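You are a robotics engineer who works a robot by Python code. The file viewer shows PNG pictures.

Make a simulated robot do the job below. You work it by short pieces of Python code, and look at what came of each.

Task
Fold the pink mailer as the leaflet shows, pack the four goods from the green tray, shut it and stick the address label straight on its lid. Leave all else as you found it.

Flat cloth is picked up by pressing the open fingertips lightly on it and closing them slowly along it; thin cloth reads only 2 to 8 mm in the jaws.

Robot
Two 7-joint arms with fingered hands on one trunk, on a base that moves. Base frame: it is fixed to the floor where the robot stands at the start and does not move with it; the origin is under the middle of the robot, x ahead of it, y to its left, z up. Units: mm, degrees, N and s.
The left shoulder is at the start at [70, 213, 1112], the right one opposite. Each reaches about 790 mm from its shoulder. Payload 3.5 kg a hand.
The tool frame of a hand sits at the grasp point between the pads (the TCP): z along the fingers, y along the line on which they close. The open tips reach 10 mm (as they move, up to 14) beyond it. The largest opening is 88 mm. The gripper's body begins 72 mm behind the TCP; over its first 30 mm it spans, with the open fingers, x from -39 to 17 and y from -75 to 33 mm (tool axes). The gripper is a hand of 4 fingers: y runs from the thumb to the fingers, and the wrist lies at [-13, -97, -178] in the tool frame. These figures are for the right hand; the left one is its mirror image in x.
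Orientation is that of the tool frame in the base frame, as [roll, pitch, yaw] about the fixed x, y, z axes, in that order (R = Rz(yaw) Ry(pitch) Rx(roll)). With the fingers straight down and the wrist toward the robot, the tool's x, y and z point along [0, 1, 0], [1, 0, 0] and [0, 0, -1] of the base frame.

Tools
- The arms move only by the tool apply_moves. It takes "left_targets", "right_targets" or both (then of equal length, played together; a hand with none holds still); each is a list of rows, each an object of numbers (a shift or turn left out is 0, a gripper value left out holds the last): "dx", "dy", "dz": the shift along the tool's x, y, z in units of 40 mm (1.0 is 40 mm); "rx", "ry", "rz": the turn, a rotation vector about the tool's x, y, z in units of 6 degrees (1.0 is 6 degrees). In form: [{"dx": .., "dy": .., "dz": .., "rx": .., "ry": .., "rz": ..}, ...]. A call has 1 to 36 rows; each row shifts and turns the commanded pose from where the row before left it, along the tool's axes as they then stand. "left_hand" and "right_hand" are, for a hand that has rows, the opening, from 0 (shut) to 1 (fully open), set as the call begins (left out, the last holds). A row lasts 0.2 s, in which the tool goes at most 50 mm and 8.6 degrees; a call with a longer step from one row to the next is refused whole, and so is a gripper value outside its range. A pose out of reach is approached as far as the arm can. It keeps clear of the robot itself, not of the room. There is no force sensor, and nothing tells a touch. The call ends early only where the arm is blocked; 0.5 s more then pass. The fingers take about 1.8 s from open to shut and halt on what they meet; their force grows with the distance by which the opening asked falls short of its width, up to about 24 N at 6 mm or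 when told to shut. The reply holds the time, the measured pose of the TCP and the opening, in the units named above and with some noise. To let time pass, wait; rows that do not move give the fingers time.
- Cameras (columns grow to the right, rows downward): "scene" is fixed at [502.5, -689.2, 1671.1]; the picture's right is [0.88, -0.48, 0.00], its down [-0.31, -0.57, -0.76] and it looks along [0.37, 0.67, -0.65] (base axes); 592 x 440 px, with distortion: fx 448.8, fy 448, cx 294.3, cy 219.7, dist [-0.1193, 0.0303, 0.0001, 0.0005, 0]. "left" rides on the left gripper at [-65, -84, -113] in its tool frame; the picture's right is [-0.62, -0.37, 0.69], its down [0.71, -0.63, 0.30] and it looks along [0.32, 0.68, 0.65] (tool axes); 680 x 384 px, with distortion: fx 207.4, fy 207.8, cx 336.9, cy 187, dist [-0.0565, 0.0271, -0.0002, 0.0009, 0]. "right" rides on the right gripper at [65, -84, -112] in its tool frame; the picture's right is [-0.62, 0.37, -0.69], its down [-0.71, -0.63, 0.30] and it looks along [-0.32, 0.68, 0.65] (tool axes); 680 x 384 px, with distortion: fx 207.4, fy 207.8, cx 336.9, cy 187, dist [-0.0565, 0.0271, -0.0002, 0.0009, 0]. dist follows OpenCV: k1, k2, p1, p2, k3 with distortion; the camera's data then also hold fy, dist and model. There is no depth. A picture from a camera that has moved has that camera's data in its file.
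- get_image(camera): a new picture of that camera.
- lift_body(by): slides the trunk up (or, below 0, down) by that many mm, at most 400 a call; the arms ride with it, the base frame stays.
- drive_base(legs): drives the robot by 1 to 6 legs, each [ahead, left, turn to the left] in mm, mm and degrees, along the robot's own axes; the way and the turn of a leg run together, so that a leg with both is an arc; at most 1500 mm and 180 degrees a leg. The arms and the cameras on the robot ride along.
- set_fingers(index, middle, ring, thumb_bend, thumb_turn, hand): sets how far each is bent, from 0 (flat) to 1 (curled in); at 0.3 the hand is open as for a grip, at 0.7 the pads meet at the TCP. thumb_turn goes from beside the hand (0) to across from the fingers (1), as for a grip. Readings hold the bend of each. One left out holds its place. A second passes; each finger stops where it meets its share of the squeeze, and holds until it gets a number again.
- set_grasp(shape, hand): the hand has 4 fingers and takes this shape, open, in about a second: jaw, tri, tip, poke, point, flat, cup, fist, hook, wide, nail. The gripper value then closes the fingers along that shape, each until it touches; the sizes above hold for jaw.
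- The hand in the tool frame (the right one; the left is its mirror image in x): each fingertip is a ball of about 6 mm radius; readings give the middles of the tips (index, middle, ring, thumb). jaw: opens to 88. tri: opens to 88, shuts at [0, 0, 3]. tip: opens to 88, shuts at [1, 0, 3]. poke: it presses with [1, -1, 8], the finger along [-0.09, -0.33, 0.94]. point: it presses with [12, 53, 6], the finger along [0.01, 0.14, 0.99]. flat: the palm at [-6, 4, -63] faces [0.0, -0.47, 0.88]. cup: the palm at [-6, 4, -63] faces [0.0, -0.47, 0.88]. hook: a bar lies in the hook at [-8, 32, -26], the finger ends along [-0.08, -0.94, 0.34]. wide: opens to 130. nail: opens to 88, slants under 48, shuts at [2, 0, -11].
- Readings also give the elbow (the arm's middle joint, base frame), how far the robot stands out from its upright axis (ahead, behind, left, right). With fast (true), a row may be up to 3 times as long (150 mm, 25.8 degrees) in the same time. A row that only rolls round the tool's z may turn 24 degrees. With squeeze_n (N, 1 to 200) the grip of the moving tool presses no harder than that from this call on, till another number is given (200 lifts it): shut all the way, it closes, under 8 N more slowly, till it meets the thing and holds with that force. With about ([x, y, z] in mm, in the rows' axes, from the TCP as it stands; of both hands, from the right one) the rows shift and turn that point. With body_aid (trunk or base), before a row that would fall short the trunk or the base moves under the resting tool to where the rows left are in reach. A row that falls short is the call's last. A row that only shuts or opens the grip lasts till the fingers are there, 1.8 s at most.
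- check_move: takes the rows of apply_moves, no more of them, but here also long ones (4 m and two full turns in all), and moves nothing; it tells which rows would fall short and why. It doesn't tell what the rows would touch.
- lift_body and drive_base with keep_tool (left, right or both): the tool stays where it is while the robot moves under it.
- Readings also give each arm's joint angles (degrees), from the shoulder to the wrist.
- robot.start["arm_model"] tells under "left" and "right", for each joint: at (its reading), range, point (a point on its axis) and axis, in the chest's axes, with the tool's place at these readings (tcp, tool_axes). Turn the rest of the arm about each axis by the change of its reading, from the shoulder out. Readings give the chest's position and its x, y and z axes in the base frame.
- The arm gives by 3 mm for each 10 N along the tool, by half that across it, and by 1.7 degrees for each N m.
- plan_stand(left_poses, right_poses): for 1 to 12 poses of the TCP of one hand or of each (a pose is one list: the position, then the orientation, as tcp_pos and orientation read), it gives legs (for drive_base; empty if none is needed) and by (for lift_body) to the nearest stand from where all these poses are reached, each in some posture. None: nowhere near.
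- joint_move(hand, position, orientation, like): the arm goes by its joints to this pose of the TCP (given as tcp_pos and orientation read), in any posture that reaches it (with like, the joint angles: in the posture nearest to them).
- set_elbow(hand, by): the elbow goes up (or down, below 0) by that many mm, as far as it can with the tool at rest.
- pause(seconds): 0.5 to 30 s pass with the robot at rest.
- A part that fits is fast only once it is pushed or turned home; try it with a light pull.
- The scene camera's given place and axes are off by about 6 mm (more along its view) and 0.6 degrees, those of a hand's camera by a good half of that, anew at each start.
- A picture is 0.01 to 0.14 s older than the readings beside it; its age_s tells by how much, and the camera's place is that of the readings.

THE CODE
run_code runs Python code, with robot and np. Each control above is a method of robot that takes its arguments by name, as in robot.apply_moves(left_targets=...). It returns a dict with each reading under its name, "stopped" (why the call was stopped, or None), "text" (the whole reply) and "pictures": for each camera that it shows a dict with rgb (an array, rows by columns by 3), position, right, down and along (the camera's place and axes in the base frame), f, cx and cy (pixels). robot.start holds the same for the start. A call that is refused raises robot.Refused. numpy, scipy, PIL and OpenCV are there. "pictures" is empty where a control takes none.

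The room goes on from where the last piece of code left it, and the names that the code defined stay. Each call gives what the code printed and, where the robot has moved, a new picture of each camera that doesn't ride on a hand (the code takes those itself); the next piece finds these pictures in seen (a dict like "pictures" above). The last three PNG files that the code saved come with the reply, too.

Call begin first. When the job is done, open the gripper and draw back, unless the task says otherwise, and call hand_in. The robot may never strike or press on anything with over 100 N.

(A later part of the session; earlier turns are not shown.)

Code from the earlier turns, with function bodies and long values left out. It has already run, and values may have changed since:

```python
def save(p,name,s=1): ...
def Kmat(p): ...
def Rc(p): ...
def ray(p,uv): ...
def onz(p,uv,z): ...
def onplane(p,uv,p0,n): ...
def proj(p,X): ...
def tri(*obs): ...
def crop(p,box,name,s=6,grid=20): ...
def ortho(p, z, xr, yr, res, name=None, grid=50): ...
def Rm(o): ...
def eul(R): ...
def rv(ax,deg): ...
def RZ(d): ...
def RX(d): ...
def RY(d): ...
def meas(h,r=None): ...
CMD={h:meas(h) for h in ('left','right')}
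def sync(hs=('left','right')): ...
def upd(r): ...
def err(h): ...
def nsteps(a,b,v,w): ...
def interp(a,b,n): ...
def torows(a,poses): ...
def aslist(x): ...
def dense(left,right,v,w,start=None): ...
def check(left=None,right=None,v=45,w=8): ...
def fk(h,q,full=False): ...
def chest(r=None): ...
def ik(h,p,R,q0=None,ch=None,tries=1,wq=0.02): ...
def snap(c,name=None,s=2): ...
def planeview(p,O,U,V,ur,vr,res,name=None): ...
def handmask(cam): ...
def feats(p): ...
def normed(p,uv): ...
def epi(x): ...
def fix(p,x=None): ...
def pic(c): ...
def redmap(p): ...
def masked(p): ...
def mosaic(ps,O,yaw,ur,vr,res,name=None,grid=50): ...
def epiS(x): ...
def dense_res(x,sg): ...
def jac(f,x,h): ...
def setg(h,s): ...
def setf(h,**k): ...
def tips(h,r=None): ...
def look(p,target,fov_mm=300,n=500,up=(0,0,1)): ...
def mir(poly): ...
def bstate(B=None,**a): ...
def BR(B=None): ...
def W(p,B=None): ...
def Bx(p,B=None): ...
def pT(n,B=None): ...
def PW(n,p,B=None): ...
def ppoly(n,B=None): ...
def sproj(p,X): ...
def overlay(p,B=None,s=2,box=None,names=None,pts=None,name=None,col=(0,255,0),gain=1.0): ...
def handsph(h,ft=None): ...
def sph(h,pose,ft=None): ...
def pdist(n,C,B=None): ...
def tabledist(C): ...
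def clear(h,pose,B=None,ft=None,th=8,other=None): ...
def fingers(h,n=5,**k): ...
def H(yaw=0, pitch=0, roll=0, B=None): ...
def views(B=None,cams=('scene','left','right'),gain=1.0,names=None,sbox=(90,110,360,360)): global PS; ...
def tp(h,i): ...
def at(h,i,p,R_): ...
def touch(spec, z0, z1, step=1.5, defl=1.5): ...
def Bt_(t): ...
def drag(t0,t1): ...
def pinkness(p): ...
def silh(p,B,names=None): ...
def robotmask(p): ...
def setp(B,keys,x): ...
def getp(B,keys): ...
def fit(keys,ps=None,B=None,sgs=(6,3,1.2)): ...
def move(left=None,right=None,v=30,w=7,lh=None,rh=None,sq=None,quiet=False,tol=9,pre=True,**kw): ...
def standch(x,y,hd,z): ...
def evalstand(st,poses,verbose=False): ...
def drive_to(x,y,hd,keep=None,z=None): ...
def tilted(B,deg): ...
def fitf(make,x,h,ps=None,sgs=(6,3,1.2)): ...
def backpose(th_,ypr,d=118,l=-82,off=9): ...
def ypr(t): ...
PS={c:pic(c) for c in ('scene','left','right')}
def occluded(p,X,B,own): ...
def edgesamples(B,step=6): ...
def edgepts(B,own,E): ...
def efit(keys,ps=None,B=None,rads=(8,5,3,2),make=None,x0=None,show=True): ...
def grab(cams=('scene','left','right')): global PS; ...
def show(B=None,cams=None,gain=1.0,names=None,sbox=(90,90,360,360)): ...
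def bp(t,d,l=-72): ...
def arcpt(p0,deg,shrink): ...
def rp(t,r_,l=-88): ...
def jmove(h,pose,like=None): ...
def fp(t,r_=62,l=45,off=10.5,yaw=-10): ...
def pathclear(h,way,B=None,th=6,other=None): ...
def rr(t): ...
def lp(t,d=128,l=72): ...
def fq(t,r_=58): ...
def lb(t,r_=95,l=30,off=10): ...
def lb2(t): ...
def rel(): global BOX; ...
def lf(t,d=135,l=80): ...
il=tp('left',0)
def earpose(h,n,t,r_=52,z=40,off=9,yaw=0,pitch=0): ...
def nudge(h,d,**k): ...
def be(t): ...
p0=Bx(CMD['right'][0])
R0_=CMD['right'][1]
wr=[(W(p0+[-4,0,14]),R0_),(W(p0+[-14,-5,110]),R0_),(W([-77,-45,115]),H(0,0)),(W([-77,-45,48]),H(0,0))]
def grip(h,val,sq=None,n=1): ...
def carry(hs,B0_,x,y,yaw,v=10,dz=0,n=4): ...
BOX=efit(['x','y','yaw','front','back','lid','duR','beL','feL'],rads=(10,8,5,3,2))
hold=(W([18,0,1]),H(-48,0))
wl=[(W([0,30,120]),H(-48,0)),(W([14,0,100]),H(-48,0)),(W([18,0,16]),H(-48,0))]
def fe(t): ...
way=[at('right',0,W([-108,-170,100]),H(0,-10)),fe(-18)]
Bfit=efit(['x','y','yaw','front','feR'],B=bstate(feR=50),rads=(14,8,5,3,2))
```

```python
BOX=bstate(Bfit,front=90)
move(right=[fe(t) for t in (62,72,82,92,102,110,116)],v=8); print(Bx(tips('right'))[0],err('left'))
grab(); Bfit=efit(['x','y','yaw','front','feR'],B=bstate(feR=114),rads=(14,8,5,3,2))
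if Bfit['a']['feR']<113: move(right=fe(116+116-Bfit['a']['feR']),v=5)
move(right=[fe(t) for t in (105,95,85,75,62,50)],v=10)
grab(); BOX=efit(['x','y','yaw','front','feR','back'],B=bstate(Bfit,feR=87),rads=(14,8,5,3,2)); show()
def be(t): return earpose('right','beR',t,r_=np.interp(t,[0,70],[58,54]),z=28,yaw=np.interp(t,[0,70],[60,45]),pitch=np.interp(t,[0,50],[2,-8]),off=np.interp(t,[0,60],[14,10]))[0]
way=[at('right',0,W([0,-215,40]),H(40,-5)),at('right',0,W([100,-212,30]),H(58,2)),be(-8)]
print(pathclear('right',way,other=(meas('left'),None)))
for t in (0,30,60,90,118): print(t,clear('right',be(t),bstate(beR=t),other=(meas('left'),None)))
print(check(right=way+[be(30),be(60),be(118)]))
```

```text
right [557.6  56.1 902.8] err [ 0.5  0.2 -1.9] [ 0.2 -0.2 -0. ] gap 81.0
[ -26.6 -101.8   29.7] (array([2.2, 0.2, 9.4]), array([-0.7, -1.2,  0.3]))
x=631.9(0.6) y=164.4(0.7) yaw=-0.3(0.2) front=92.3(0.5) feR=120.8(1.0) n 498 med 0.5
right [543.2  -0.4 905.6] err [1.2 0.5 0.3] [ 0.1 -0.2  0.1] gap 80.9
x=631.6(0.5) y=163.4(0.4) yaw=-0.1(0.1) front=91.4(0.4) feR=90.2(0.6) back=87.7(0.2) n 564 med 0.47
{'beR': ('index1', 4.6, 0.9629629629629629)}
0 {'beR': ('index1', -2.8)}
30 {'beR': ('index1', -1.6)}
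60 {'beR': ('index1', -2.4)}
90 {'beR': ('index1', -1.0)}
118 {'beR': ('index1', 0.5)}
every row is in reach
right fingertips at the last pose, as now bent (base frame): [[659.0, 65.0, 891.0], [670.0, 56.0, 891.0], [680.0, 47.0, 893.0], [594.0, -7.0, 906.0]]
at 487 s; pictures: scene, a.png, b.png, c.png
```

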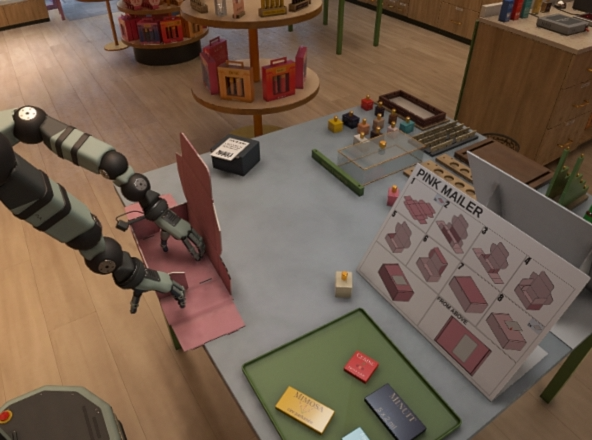

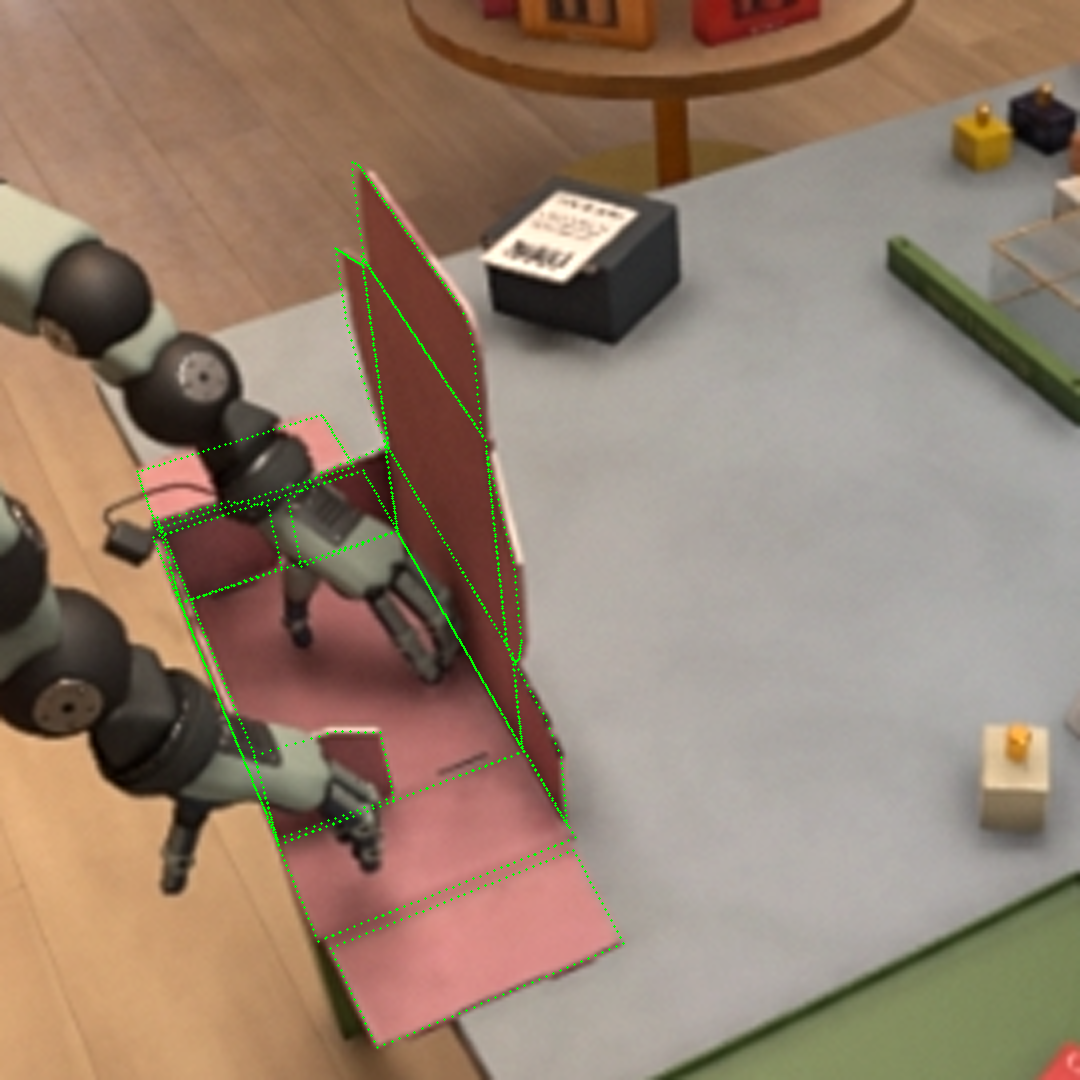

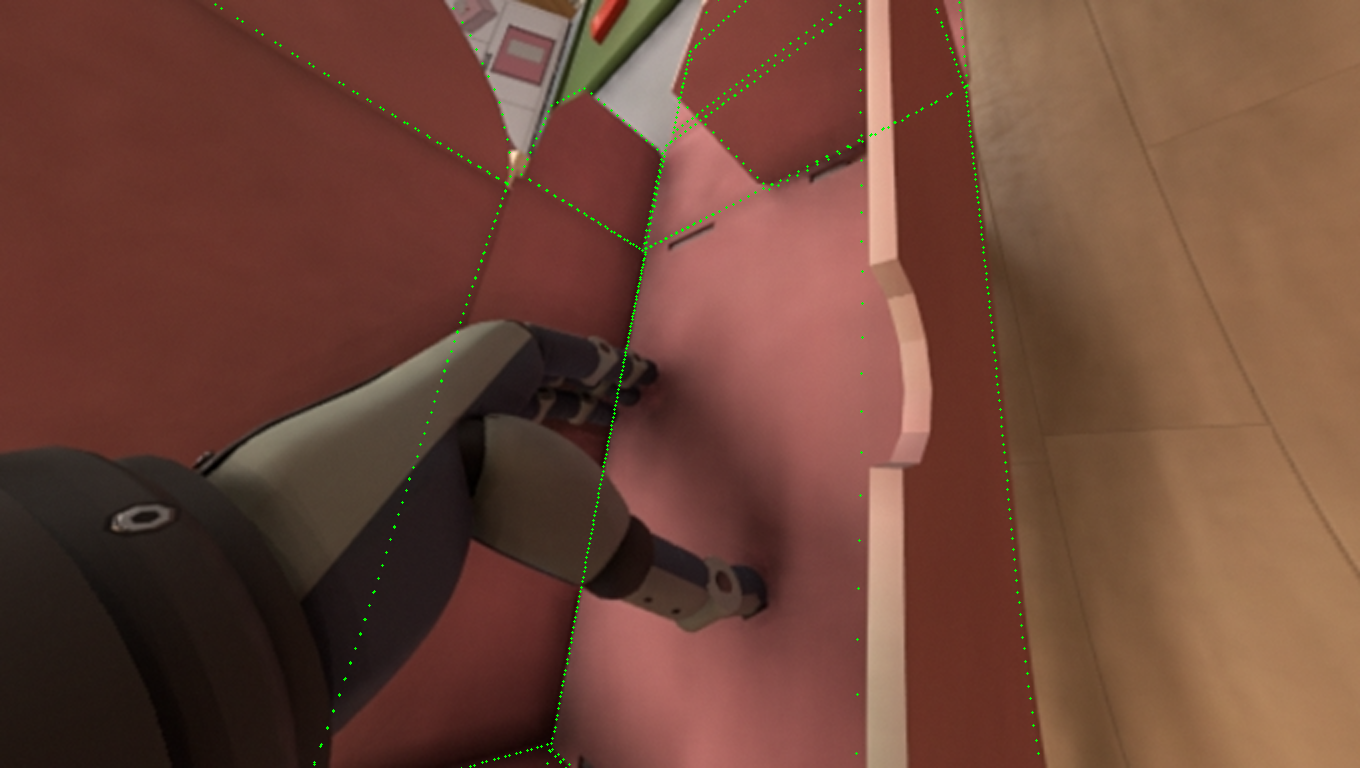

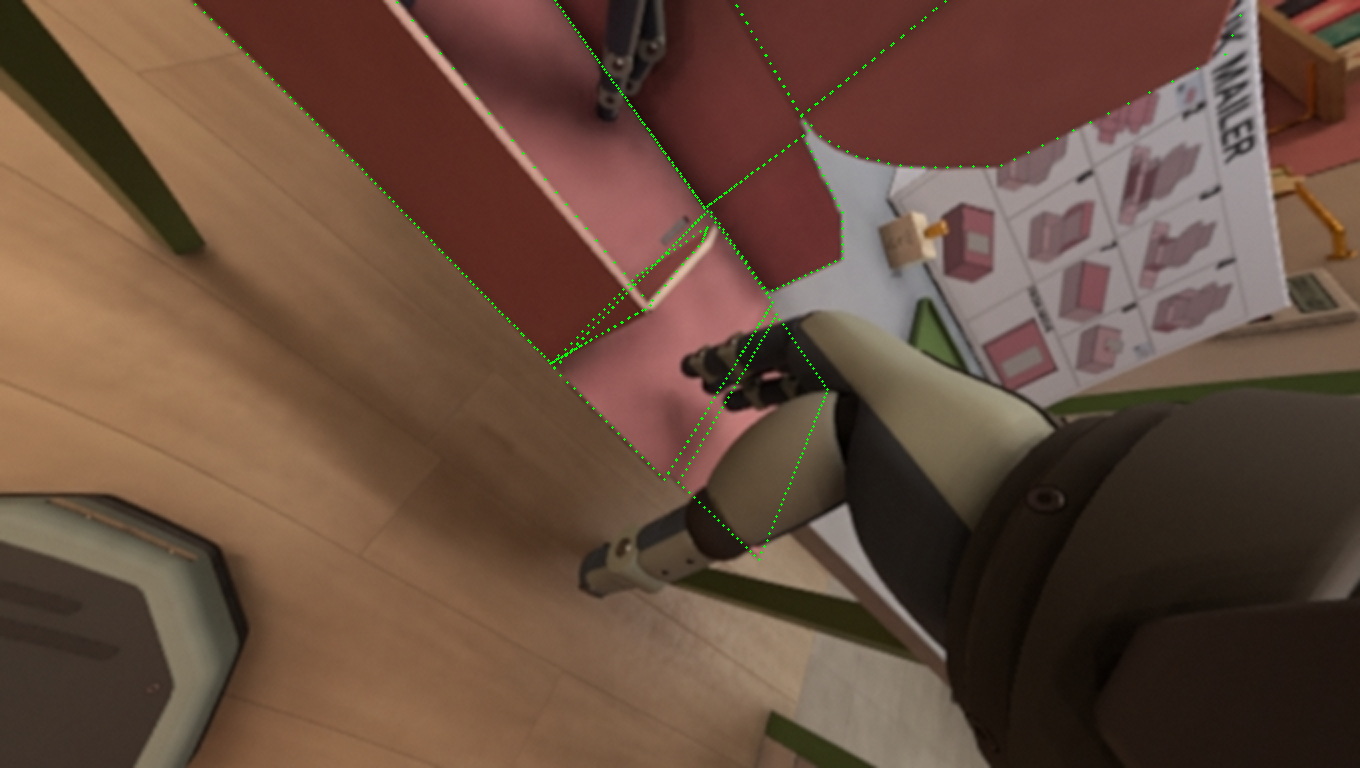

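```python
BOX['a']['front']=88.5
move(right=way,v=20)
move(right=[be(t) for t in range(2,53,10)],v=7); print(Bx(tips('right'))[0],err('left'))
grab(); Bfit=efit(['x','y','yaw','back','beR'],B=bstate(beR=46,back=92),rads=(14,8,5,3,2))
if np.linalg.norm(Bfit['O']-BOX['O'])<4 and abs(Bfit['yaw']-BOX['yaw'])<1.5:
    move(right=[be(t) for t in (62,72,82,92,102,110,116)],v=7)
    grab(); Bfit=efit(['x','y','yaw','back','beR'],B=bstate(Bfit,beR=117,back=89),rads=(14,8,5,3,2))
    move(right=[be(t) for t in (105,95,85,75,62,50)],v=10)
    grab(); BOX=efit(['x','y','yaw','back','beR','feR'],B=bstate(Bfit,beR=88),rads=(14,8,5,3,2)); show()
else: show(Bfit)
```

```text
right [714.  -51.5 890.3] err [ 1.3 -0.2  0. ] [ 0.1 -0.1 -0.1] gap 80.9
right [646.1 -33.6 900.4] err [ 0.9  0.3 -0.3] [0.1 0.3 0.2] gap 82.0
[  43.7 -155.3   29.9] (array([4.3, 0.2, 9.1]), array([-0.8, -1.4,  0.2]))
x=632.2(0.3) y=163.1(0.3) yaw=-0.3(0.1) back=89.2(0.2) beR=50.1(0.9) n 445 med 0.48
right [624.2  23.  900.5] err [-0.6  0.9 -0. ] [ 0.2 -0.1 -0. ] gap 81.0
x=632.8(0.5) y=163.1(0.5) yaw=-0.2(0.1) back=86.4(0.2) beR=117.0(0.8) n 461 med 0.42
right [647.8 -36.3 899.9] err [ 0.3 -0.4 -0.8] [-0.1 -0.1 -0.1] gap 81.0
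x=631.6(0.3) y=163.1(0.3) yaw=-0.2(0.1) back=84.8(0.2) beR=86.6(0.7) feR=90.5(1.2) n 455 med 0.48
at 511 s; pictures: scene, a.png, b.png, c.png
```

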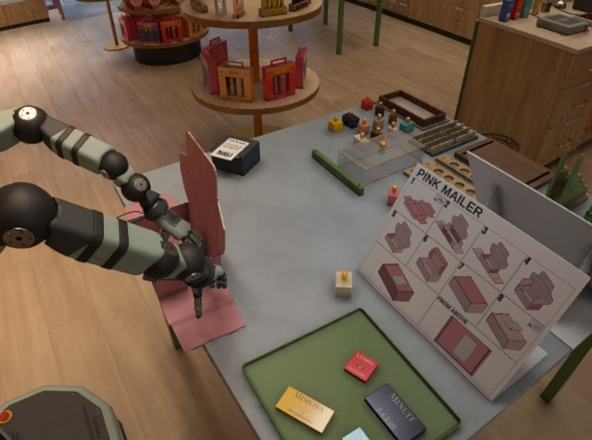

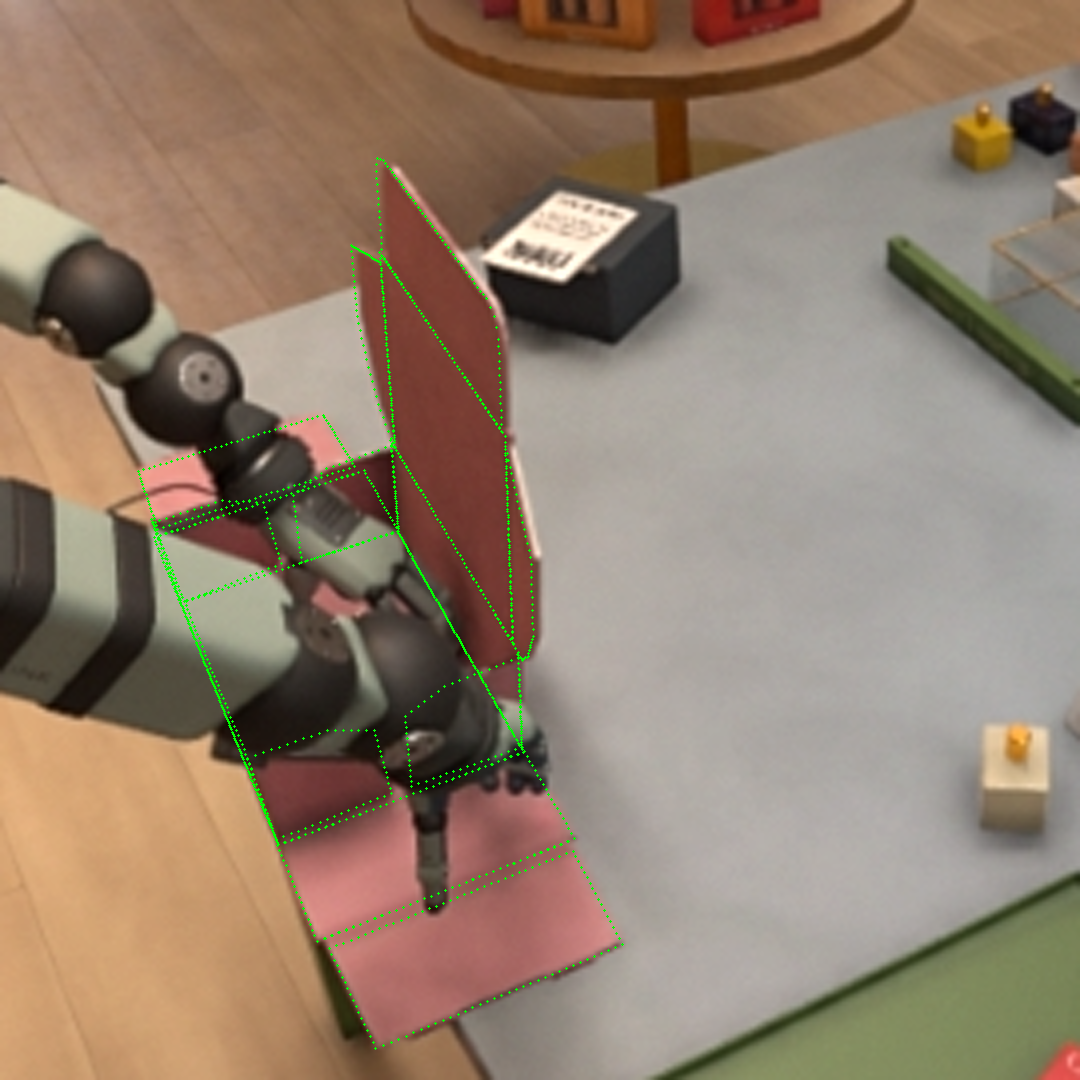

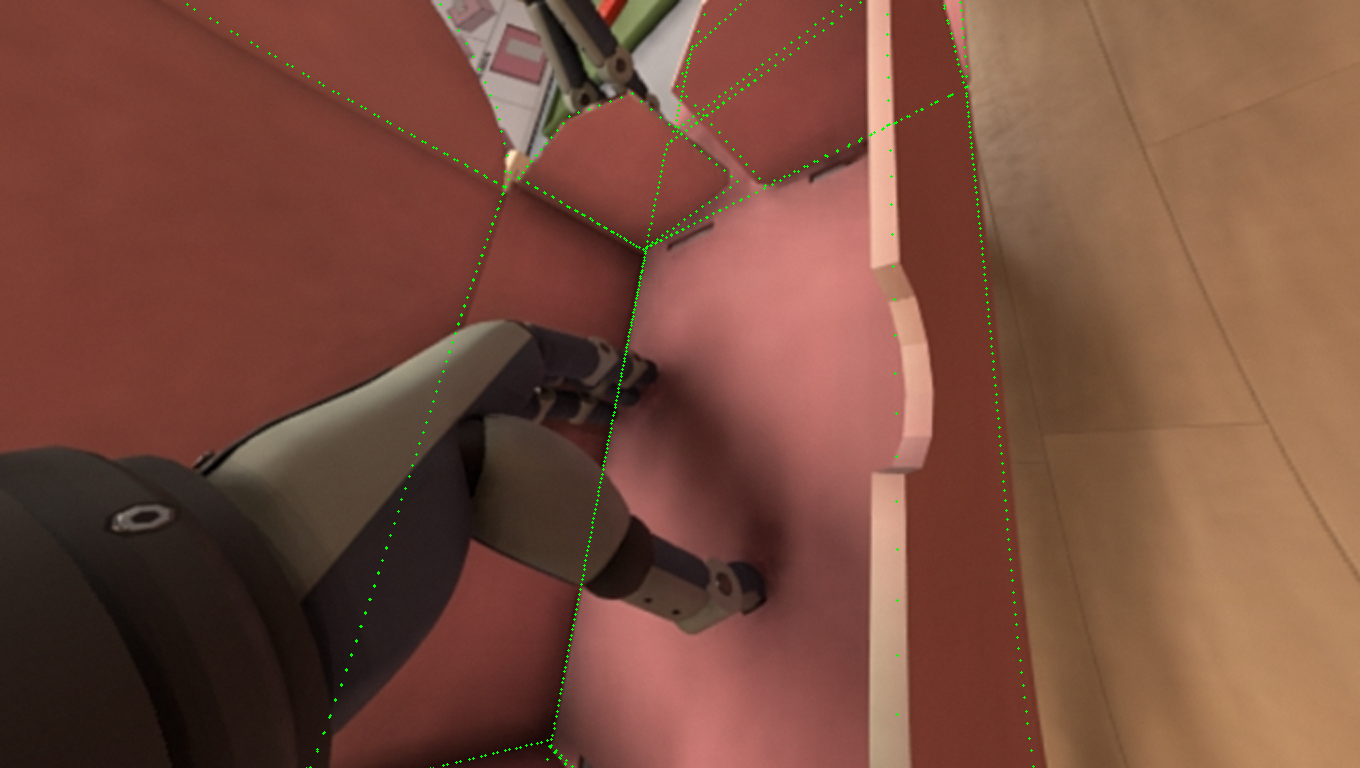

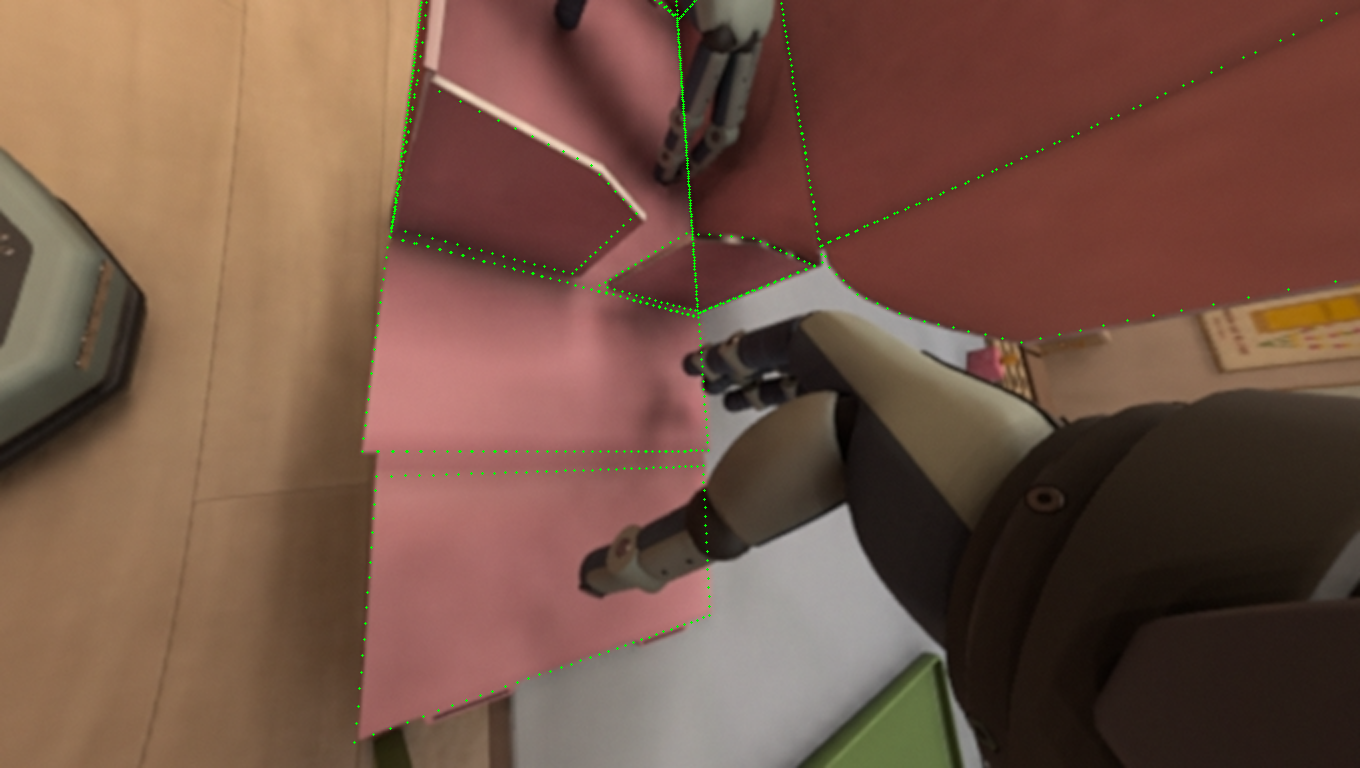

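```python
move(right=[at('right',0,W([10,-200,50]),H(35,-5)),at('right',0,W([-90,-215,90]),H(10,0))],v=25)
setg('right','poke'); fingers('right',index=0.05); ir=tp('right',0)
def sw(h,t,d=64,f_=-56,off=10,pitch=24):
    s=1 if h=='left' else -1; n='so'+('L' if s==1 else 'R')
    return at(h,tp(h,0) if False else (ir if h=='right' else il),PW(n,[f_,s*(119+d),-off],bstate(**{n:t})),H(-8*s,pitch))
way=[at('right',ir,W([-115,-190,30]),H(8,24)),at('right',ir,W([-108,-183,-32]),H(8,24)),sw('right',-20)]
print(pathclear('right',way,other=(meas('left'),None)))
for t in (0,30,60,88): print(t,clear('right',sw('right',t),bstate(soR=t),other=(meas('left'),None)))
print(check(right=way+[sw('right',t) for t in (0,45,88)]))
for p in way+[sw('right',88)]: print(ik('right',*p))
```

```text
right [494.2 -64.8 954. ] err [-0.2  0.  -0.6] [ 0.  -0.2  0. ] gap 81.0
right [0.19, 0.93, 0.95, 1.0, 1.0] [[7.8, 62.0, -4.4], [-7.9, -3.3, -39.6], [-21.2, -6.5, -46.4], [4.7, -2.8, -33.4]]
{'soR': ('index1', -5.2, 0.9583333333333334)}
0 {'soR': ('index', -6.2), 'stR': ('index', 5.5)}
30 {'soR': ('index', -7.1), 'stR': ('index', -1.9), 'siR': ('index', 4.3)}
60 {'soR': ('index', -5.4), 'stR': ('index', -8.1), 'siR': ('index', -5.7)}
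88 {'feR': ('index', 7.3), 'soR': ('index', 2.2), 'stR': ('index', 2.0), 'siR': ('index', 2.0)}
every row is in reach
right fingertips at the last pose, as now bent (base frame): [[577.0, 33.0, 926.0], [504.0, 7.0, 931.0], [500.0, -7.0, 935.0], [504.0, 20.0, 925.0]]
(array([  84.8,   49.7,   14.1,  131.3,  -81.9,   50.4, -124.9]), np.float64(0.11594658910305583))
(array([  75.2,   40.3,   15.3,  116.6,  -83. ,   52.6, -115.1]), np.float64(0.09405616221528088))
(array([ 90.8,   8.9, -13.1, 109.7, -68.7,  69.3, -62.9]), np.float64(0.09125261761910804))
(array([115.8,  -2.4,  -6.9, 129.1, -32. ,  72.1, -27.7]), np.float64(0.07508276728803134))
at 526 s; pictures: scene
```

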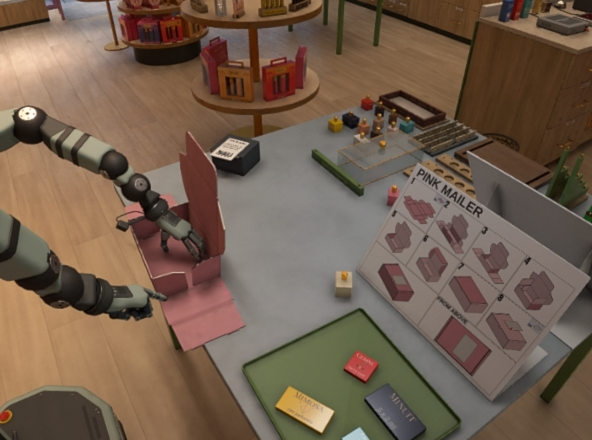

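```python
fingers('right',index=0.02); ir=tp('right',0)
for yaw in (-5,8,20):
  for pit in (12,20):
    w_=[at('right',ir,W([-112,-186,30]),H(yaw,pit)),at('right',ir,W([-108,-183,-32]),H(yaw,pit)),at('right',ir,W([-56,-183,-32]),H(yaw,pit))]
    print(yaw,pit,[ik('right',*p)[0][3:6] for p in w_])
```

```text
right [0.02, 0.93, 0.95, 1.0, 1.0] [[8.5, 79.2, -18.3], [-7.9, -3.3, -39.6], [-21.2, -6.5, -46.4], [4.7, -2.8, -33.4]]
-5 12 [array([137.1,  -5.3,  76.4]), array([126.1,  -3.3,  76.3]), array([117.9,  15.1,  65.9])]
-5 20 [array([134.4,  -9.8,  87. ]), array([122.3, -11.2,  86.8]), array([115. ,  -6.8,  76.4])]
8 12 [array([135.2, -48.8,  57.7]), array([122.8, -59.9,  60.9]), array([115.9, -33.6,  56.3])]
8 20 [array([131. , -77.7,  53.3]), array([116.5, -80.7,  55.7]), array([110.2, -60.7,  65.1])]
20 12 [array([131.2, -40.7,  38.9]), array([119.5, -52.2,  41.3]), array([111.1, -42.6,  39.2])]
20 20 [array([127.4, -58.2,  36.3]), array([113.8, -67.5,  39. ]), array([105.9, -58.4,  40.9])]
at 529 s; pictures: scene
```

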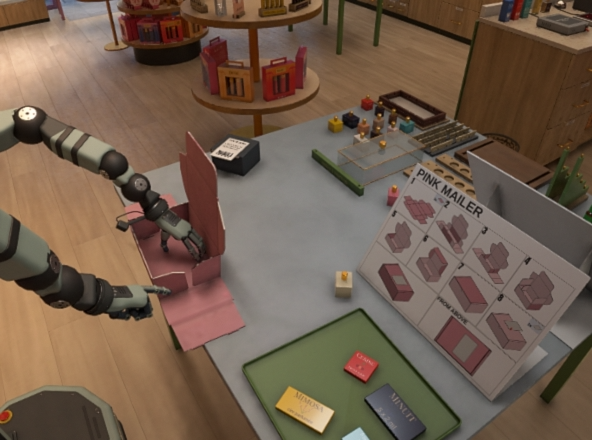

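```python
def sw(h,t,d=58,f_=-58,off=10,pitch=16,yaw=18):
    s=1 if h=='left' else -1; n='so'+('L' if s==1 else 'R')
    return at(h,(ir if h=='right' else il),PW(n,[f_,s*(119+d),-off],bstate(**{n:t})),H(-yaw*s,pitch))
way=[at('right',ir,W([-108,-190,30]),H(18,16)),at('right',ir,W([-104,-180,-36]),H(18,16)),at('right',ir,W([-58,-175,-36]),H(18,16))]
print(pathclear('right',way,other=(meas('left'),None)))
move(right=way,v=20)
move(right=[sw('right',t) for t in range(-15,36,10)],v=7); print(Bx(tips('right'))[0],err('left'),Bx(tips('left'))[:,2])
grab(); Bfit=efit(['x','y','yaw','soR','stR'],B=bstate(soR=42),rads=(14,8,5,3,2)); show(Bfit)
```

```text
{'soR': ('index1', 3.3, 0.9565217391304348)}
right [508.7 -40.5 783.8] err [ 0.8  1.  -2.3] [-0.2  0.3 -0.2] gap 68.6
right [507.3 -39.4 844.9] err [-0.6 -0.7 -2.3] [-0.2  0.4 -0.2] gap 70.4
[ -57.3 -171.5   27.2] (array([ 4.4, -0.6,  7.6]), array([-0.6, -1.2,  0.3])) [8.2 7.  8.6 5.9]
x=633.2(0.3) y=163.7(0.5) yaw=0.1(0.2) soR=39.1(1.3) stR=-5.6(2.7) n 602 med 0.52
at 540 s; pictures: scene, a.png, b.png, c.png
```

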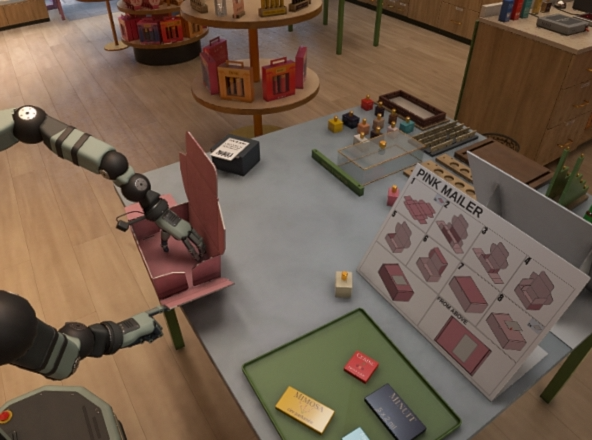

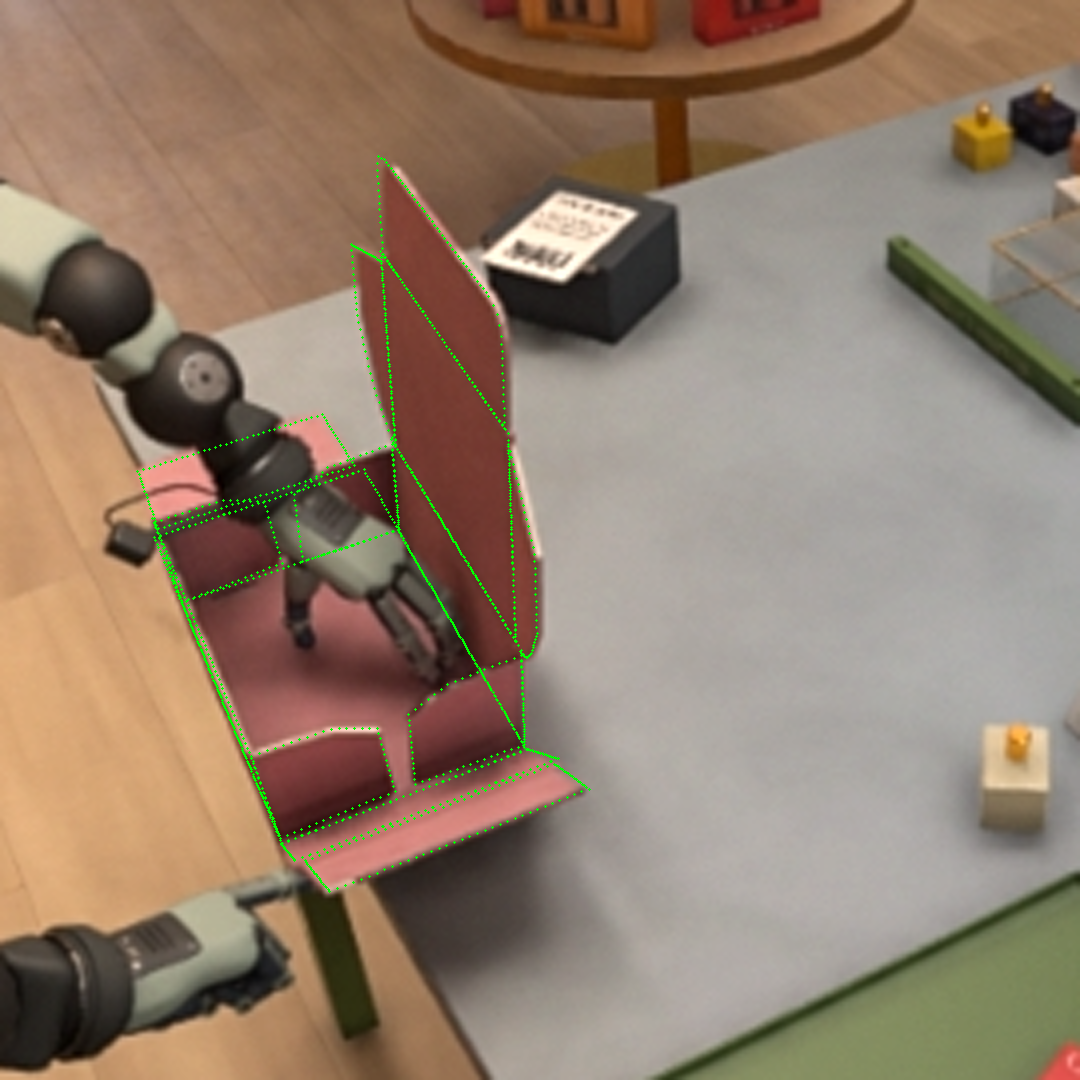

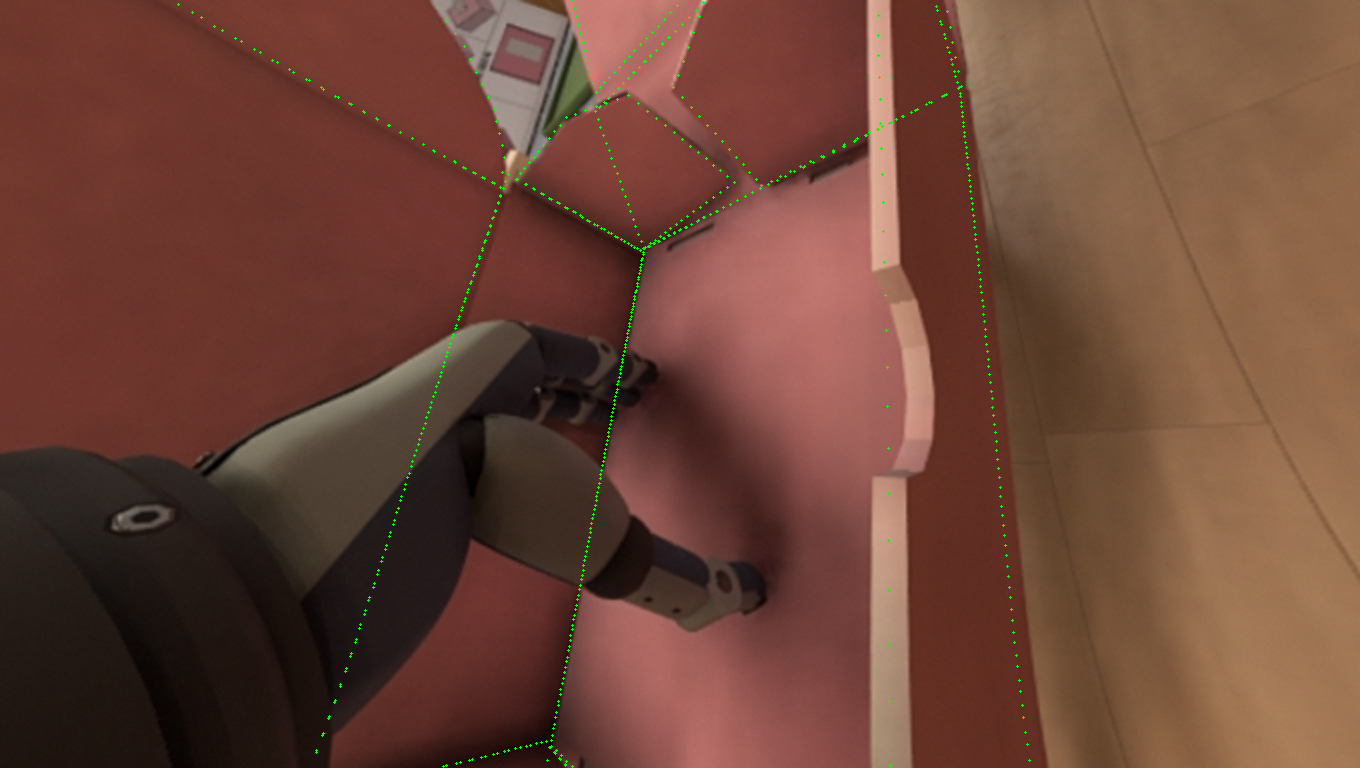

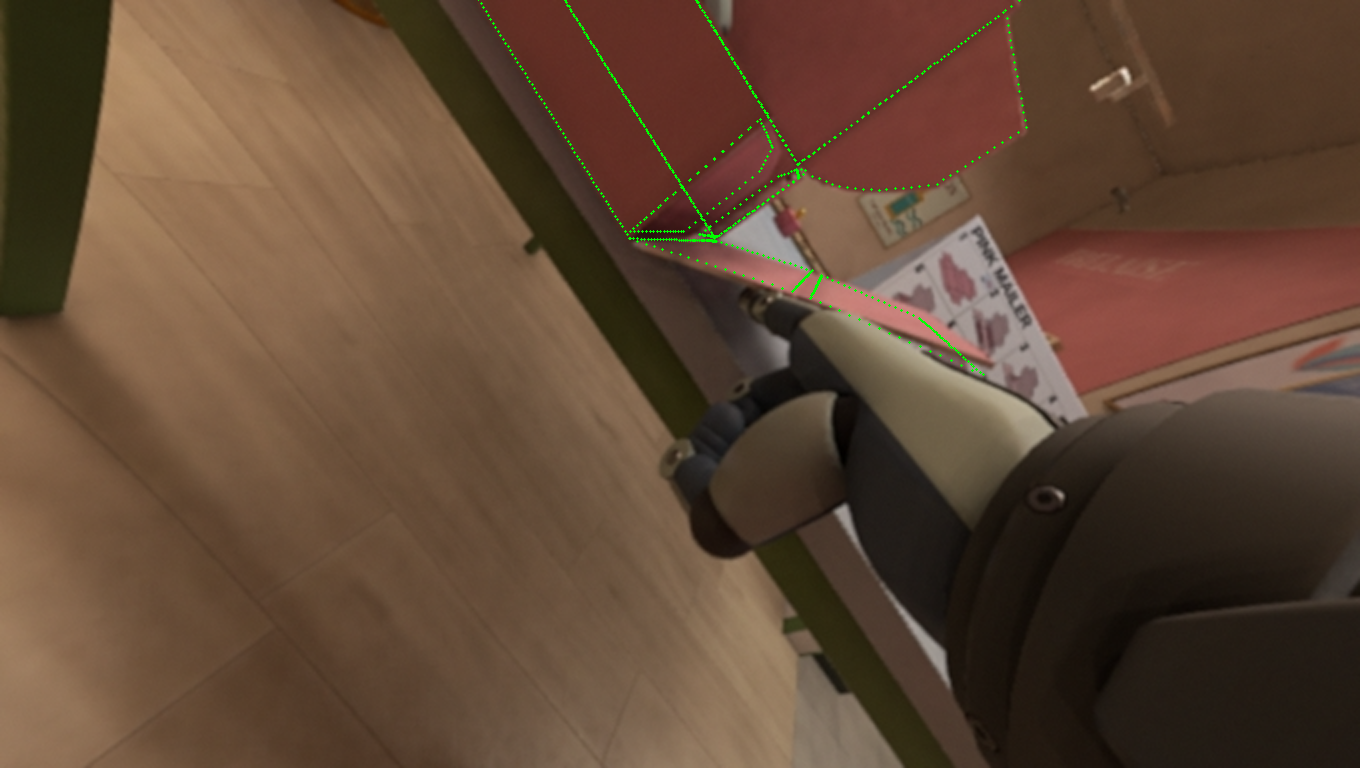

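```python
BOX=bstate(Bfit,stR=0)
move(right=[sw('right',t,f_=np.interp(t,[35,90],[-58,-45]),yaw=np.interp(t,[35,90],[18,25])) for t in (45,55,65,75,85,92)],v=7); print(Bx(tips('right'))[0],err('left'),Bx(tips('left'))[:,2])
grab(); Bfit=efit(['x','y','yaw','soR','stR','back'],B=bstate(soR=86),rads=(14,8,5,3,2)); show(Bfit)
```

```text
right [529.4  -1.4 879.3] err [ 1.7 -0.2 -1.1] [ 0.3  0.  -0.4] gap 69.6
[ -41.3 -127.8   59.6] (array([ 4.3, -0.6,  7.6]), array([-0.6, -1.2,  0.3])) [8.2 7.  8.6 5.9]
x=635.5(0.2) y=166.9(0.6) yaw=0.1(0.2) soR=85.8(0.8) stR=3.9(1.5) back=85.6(0.2) n 470 med 0.51
at 547 s; pictures: scene, a.png, b.png, c.png
```

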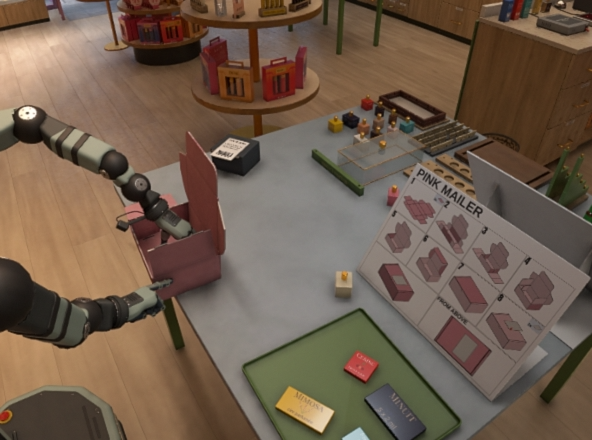

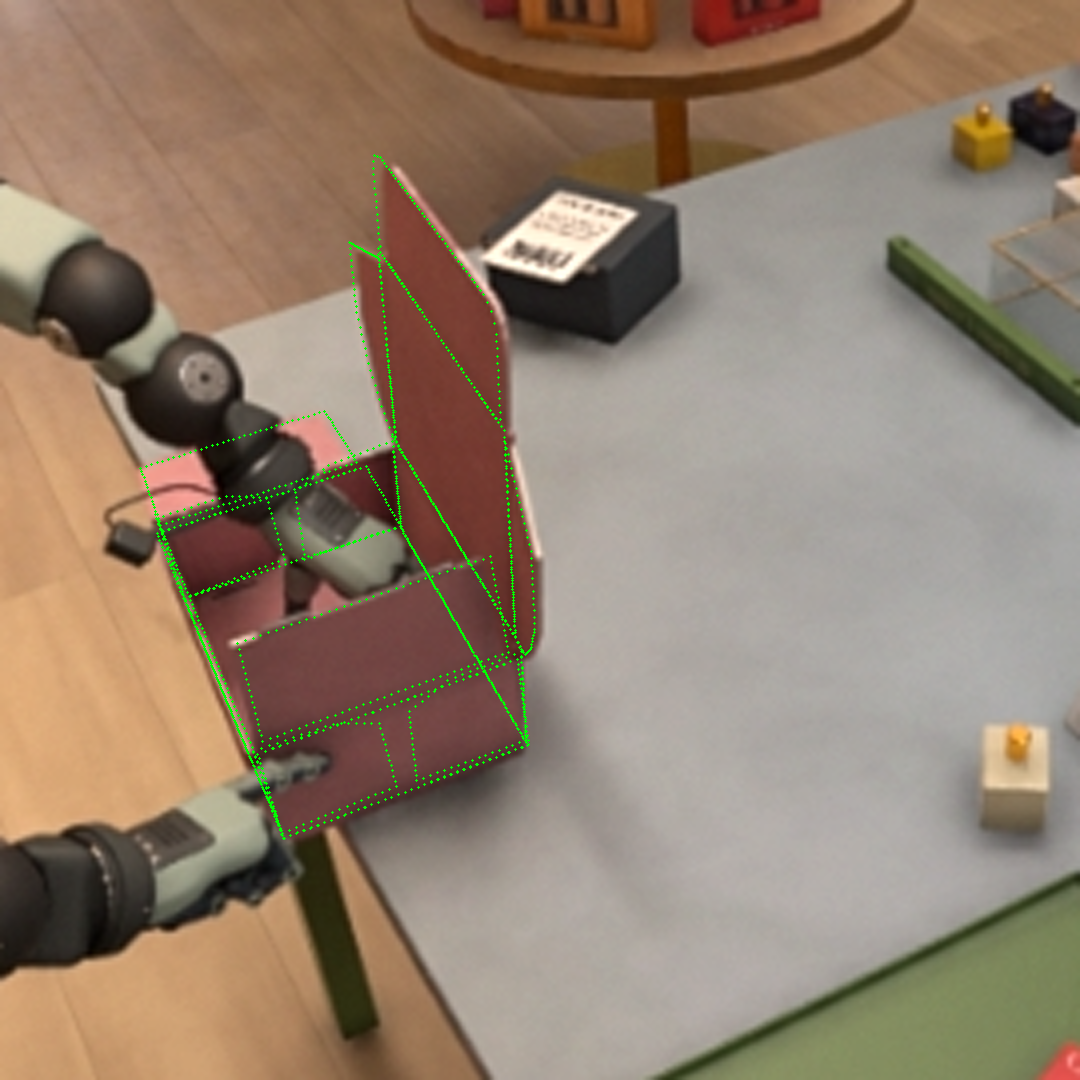

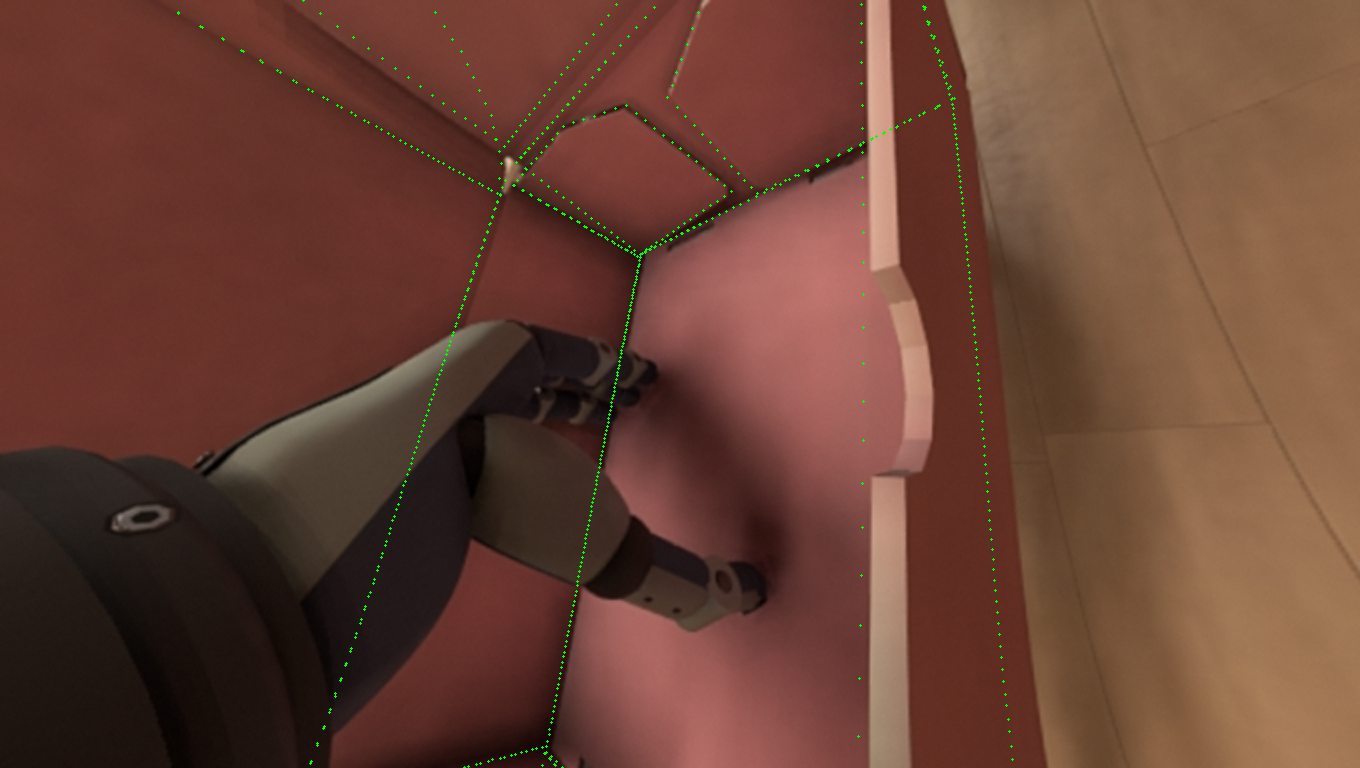

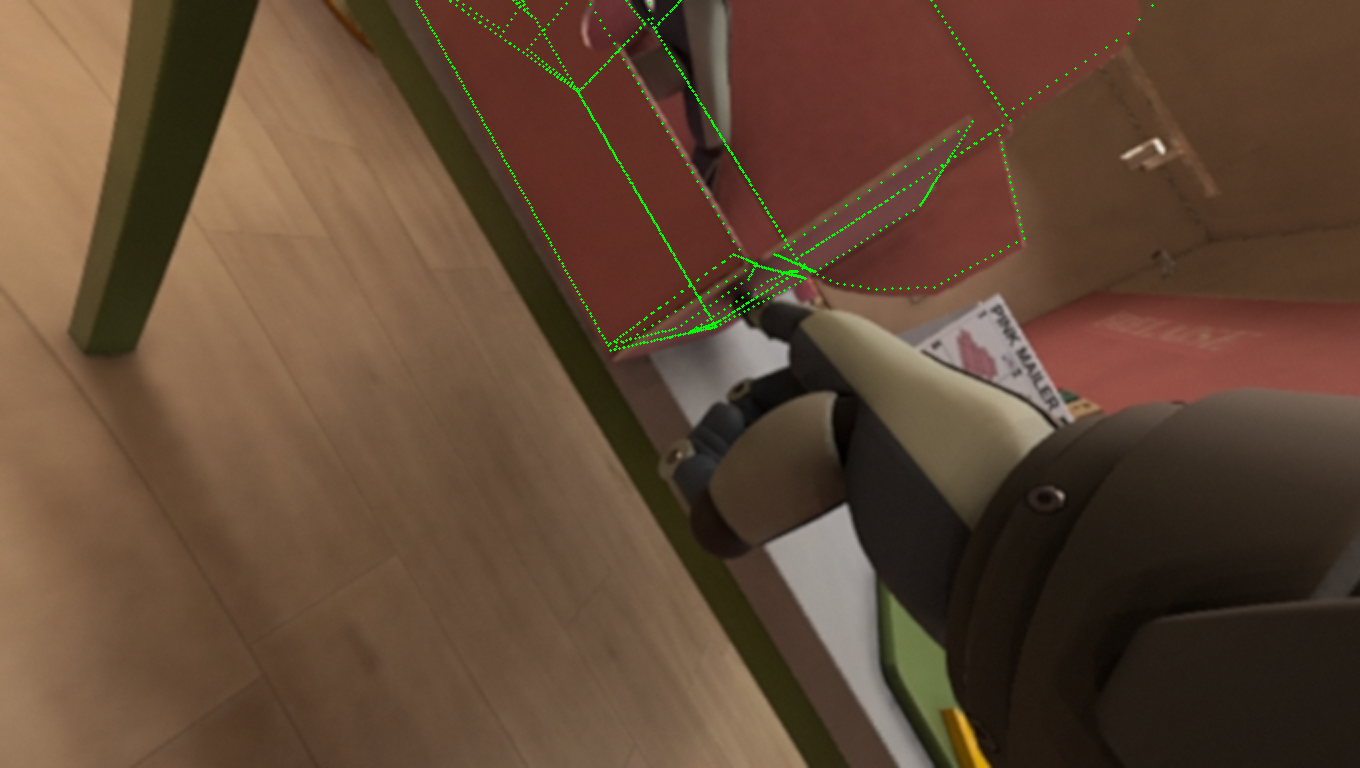

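```python
import inspect
grab()
for c in PS: save(PS[c],c+'.png',s=2)
```

```text
at 550 s; pictures: scene.png, left.png, right.png
```

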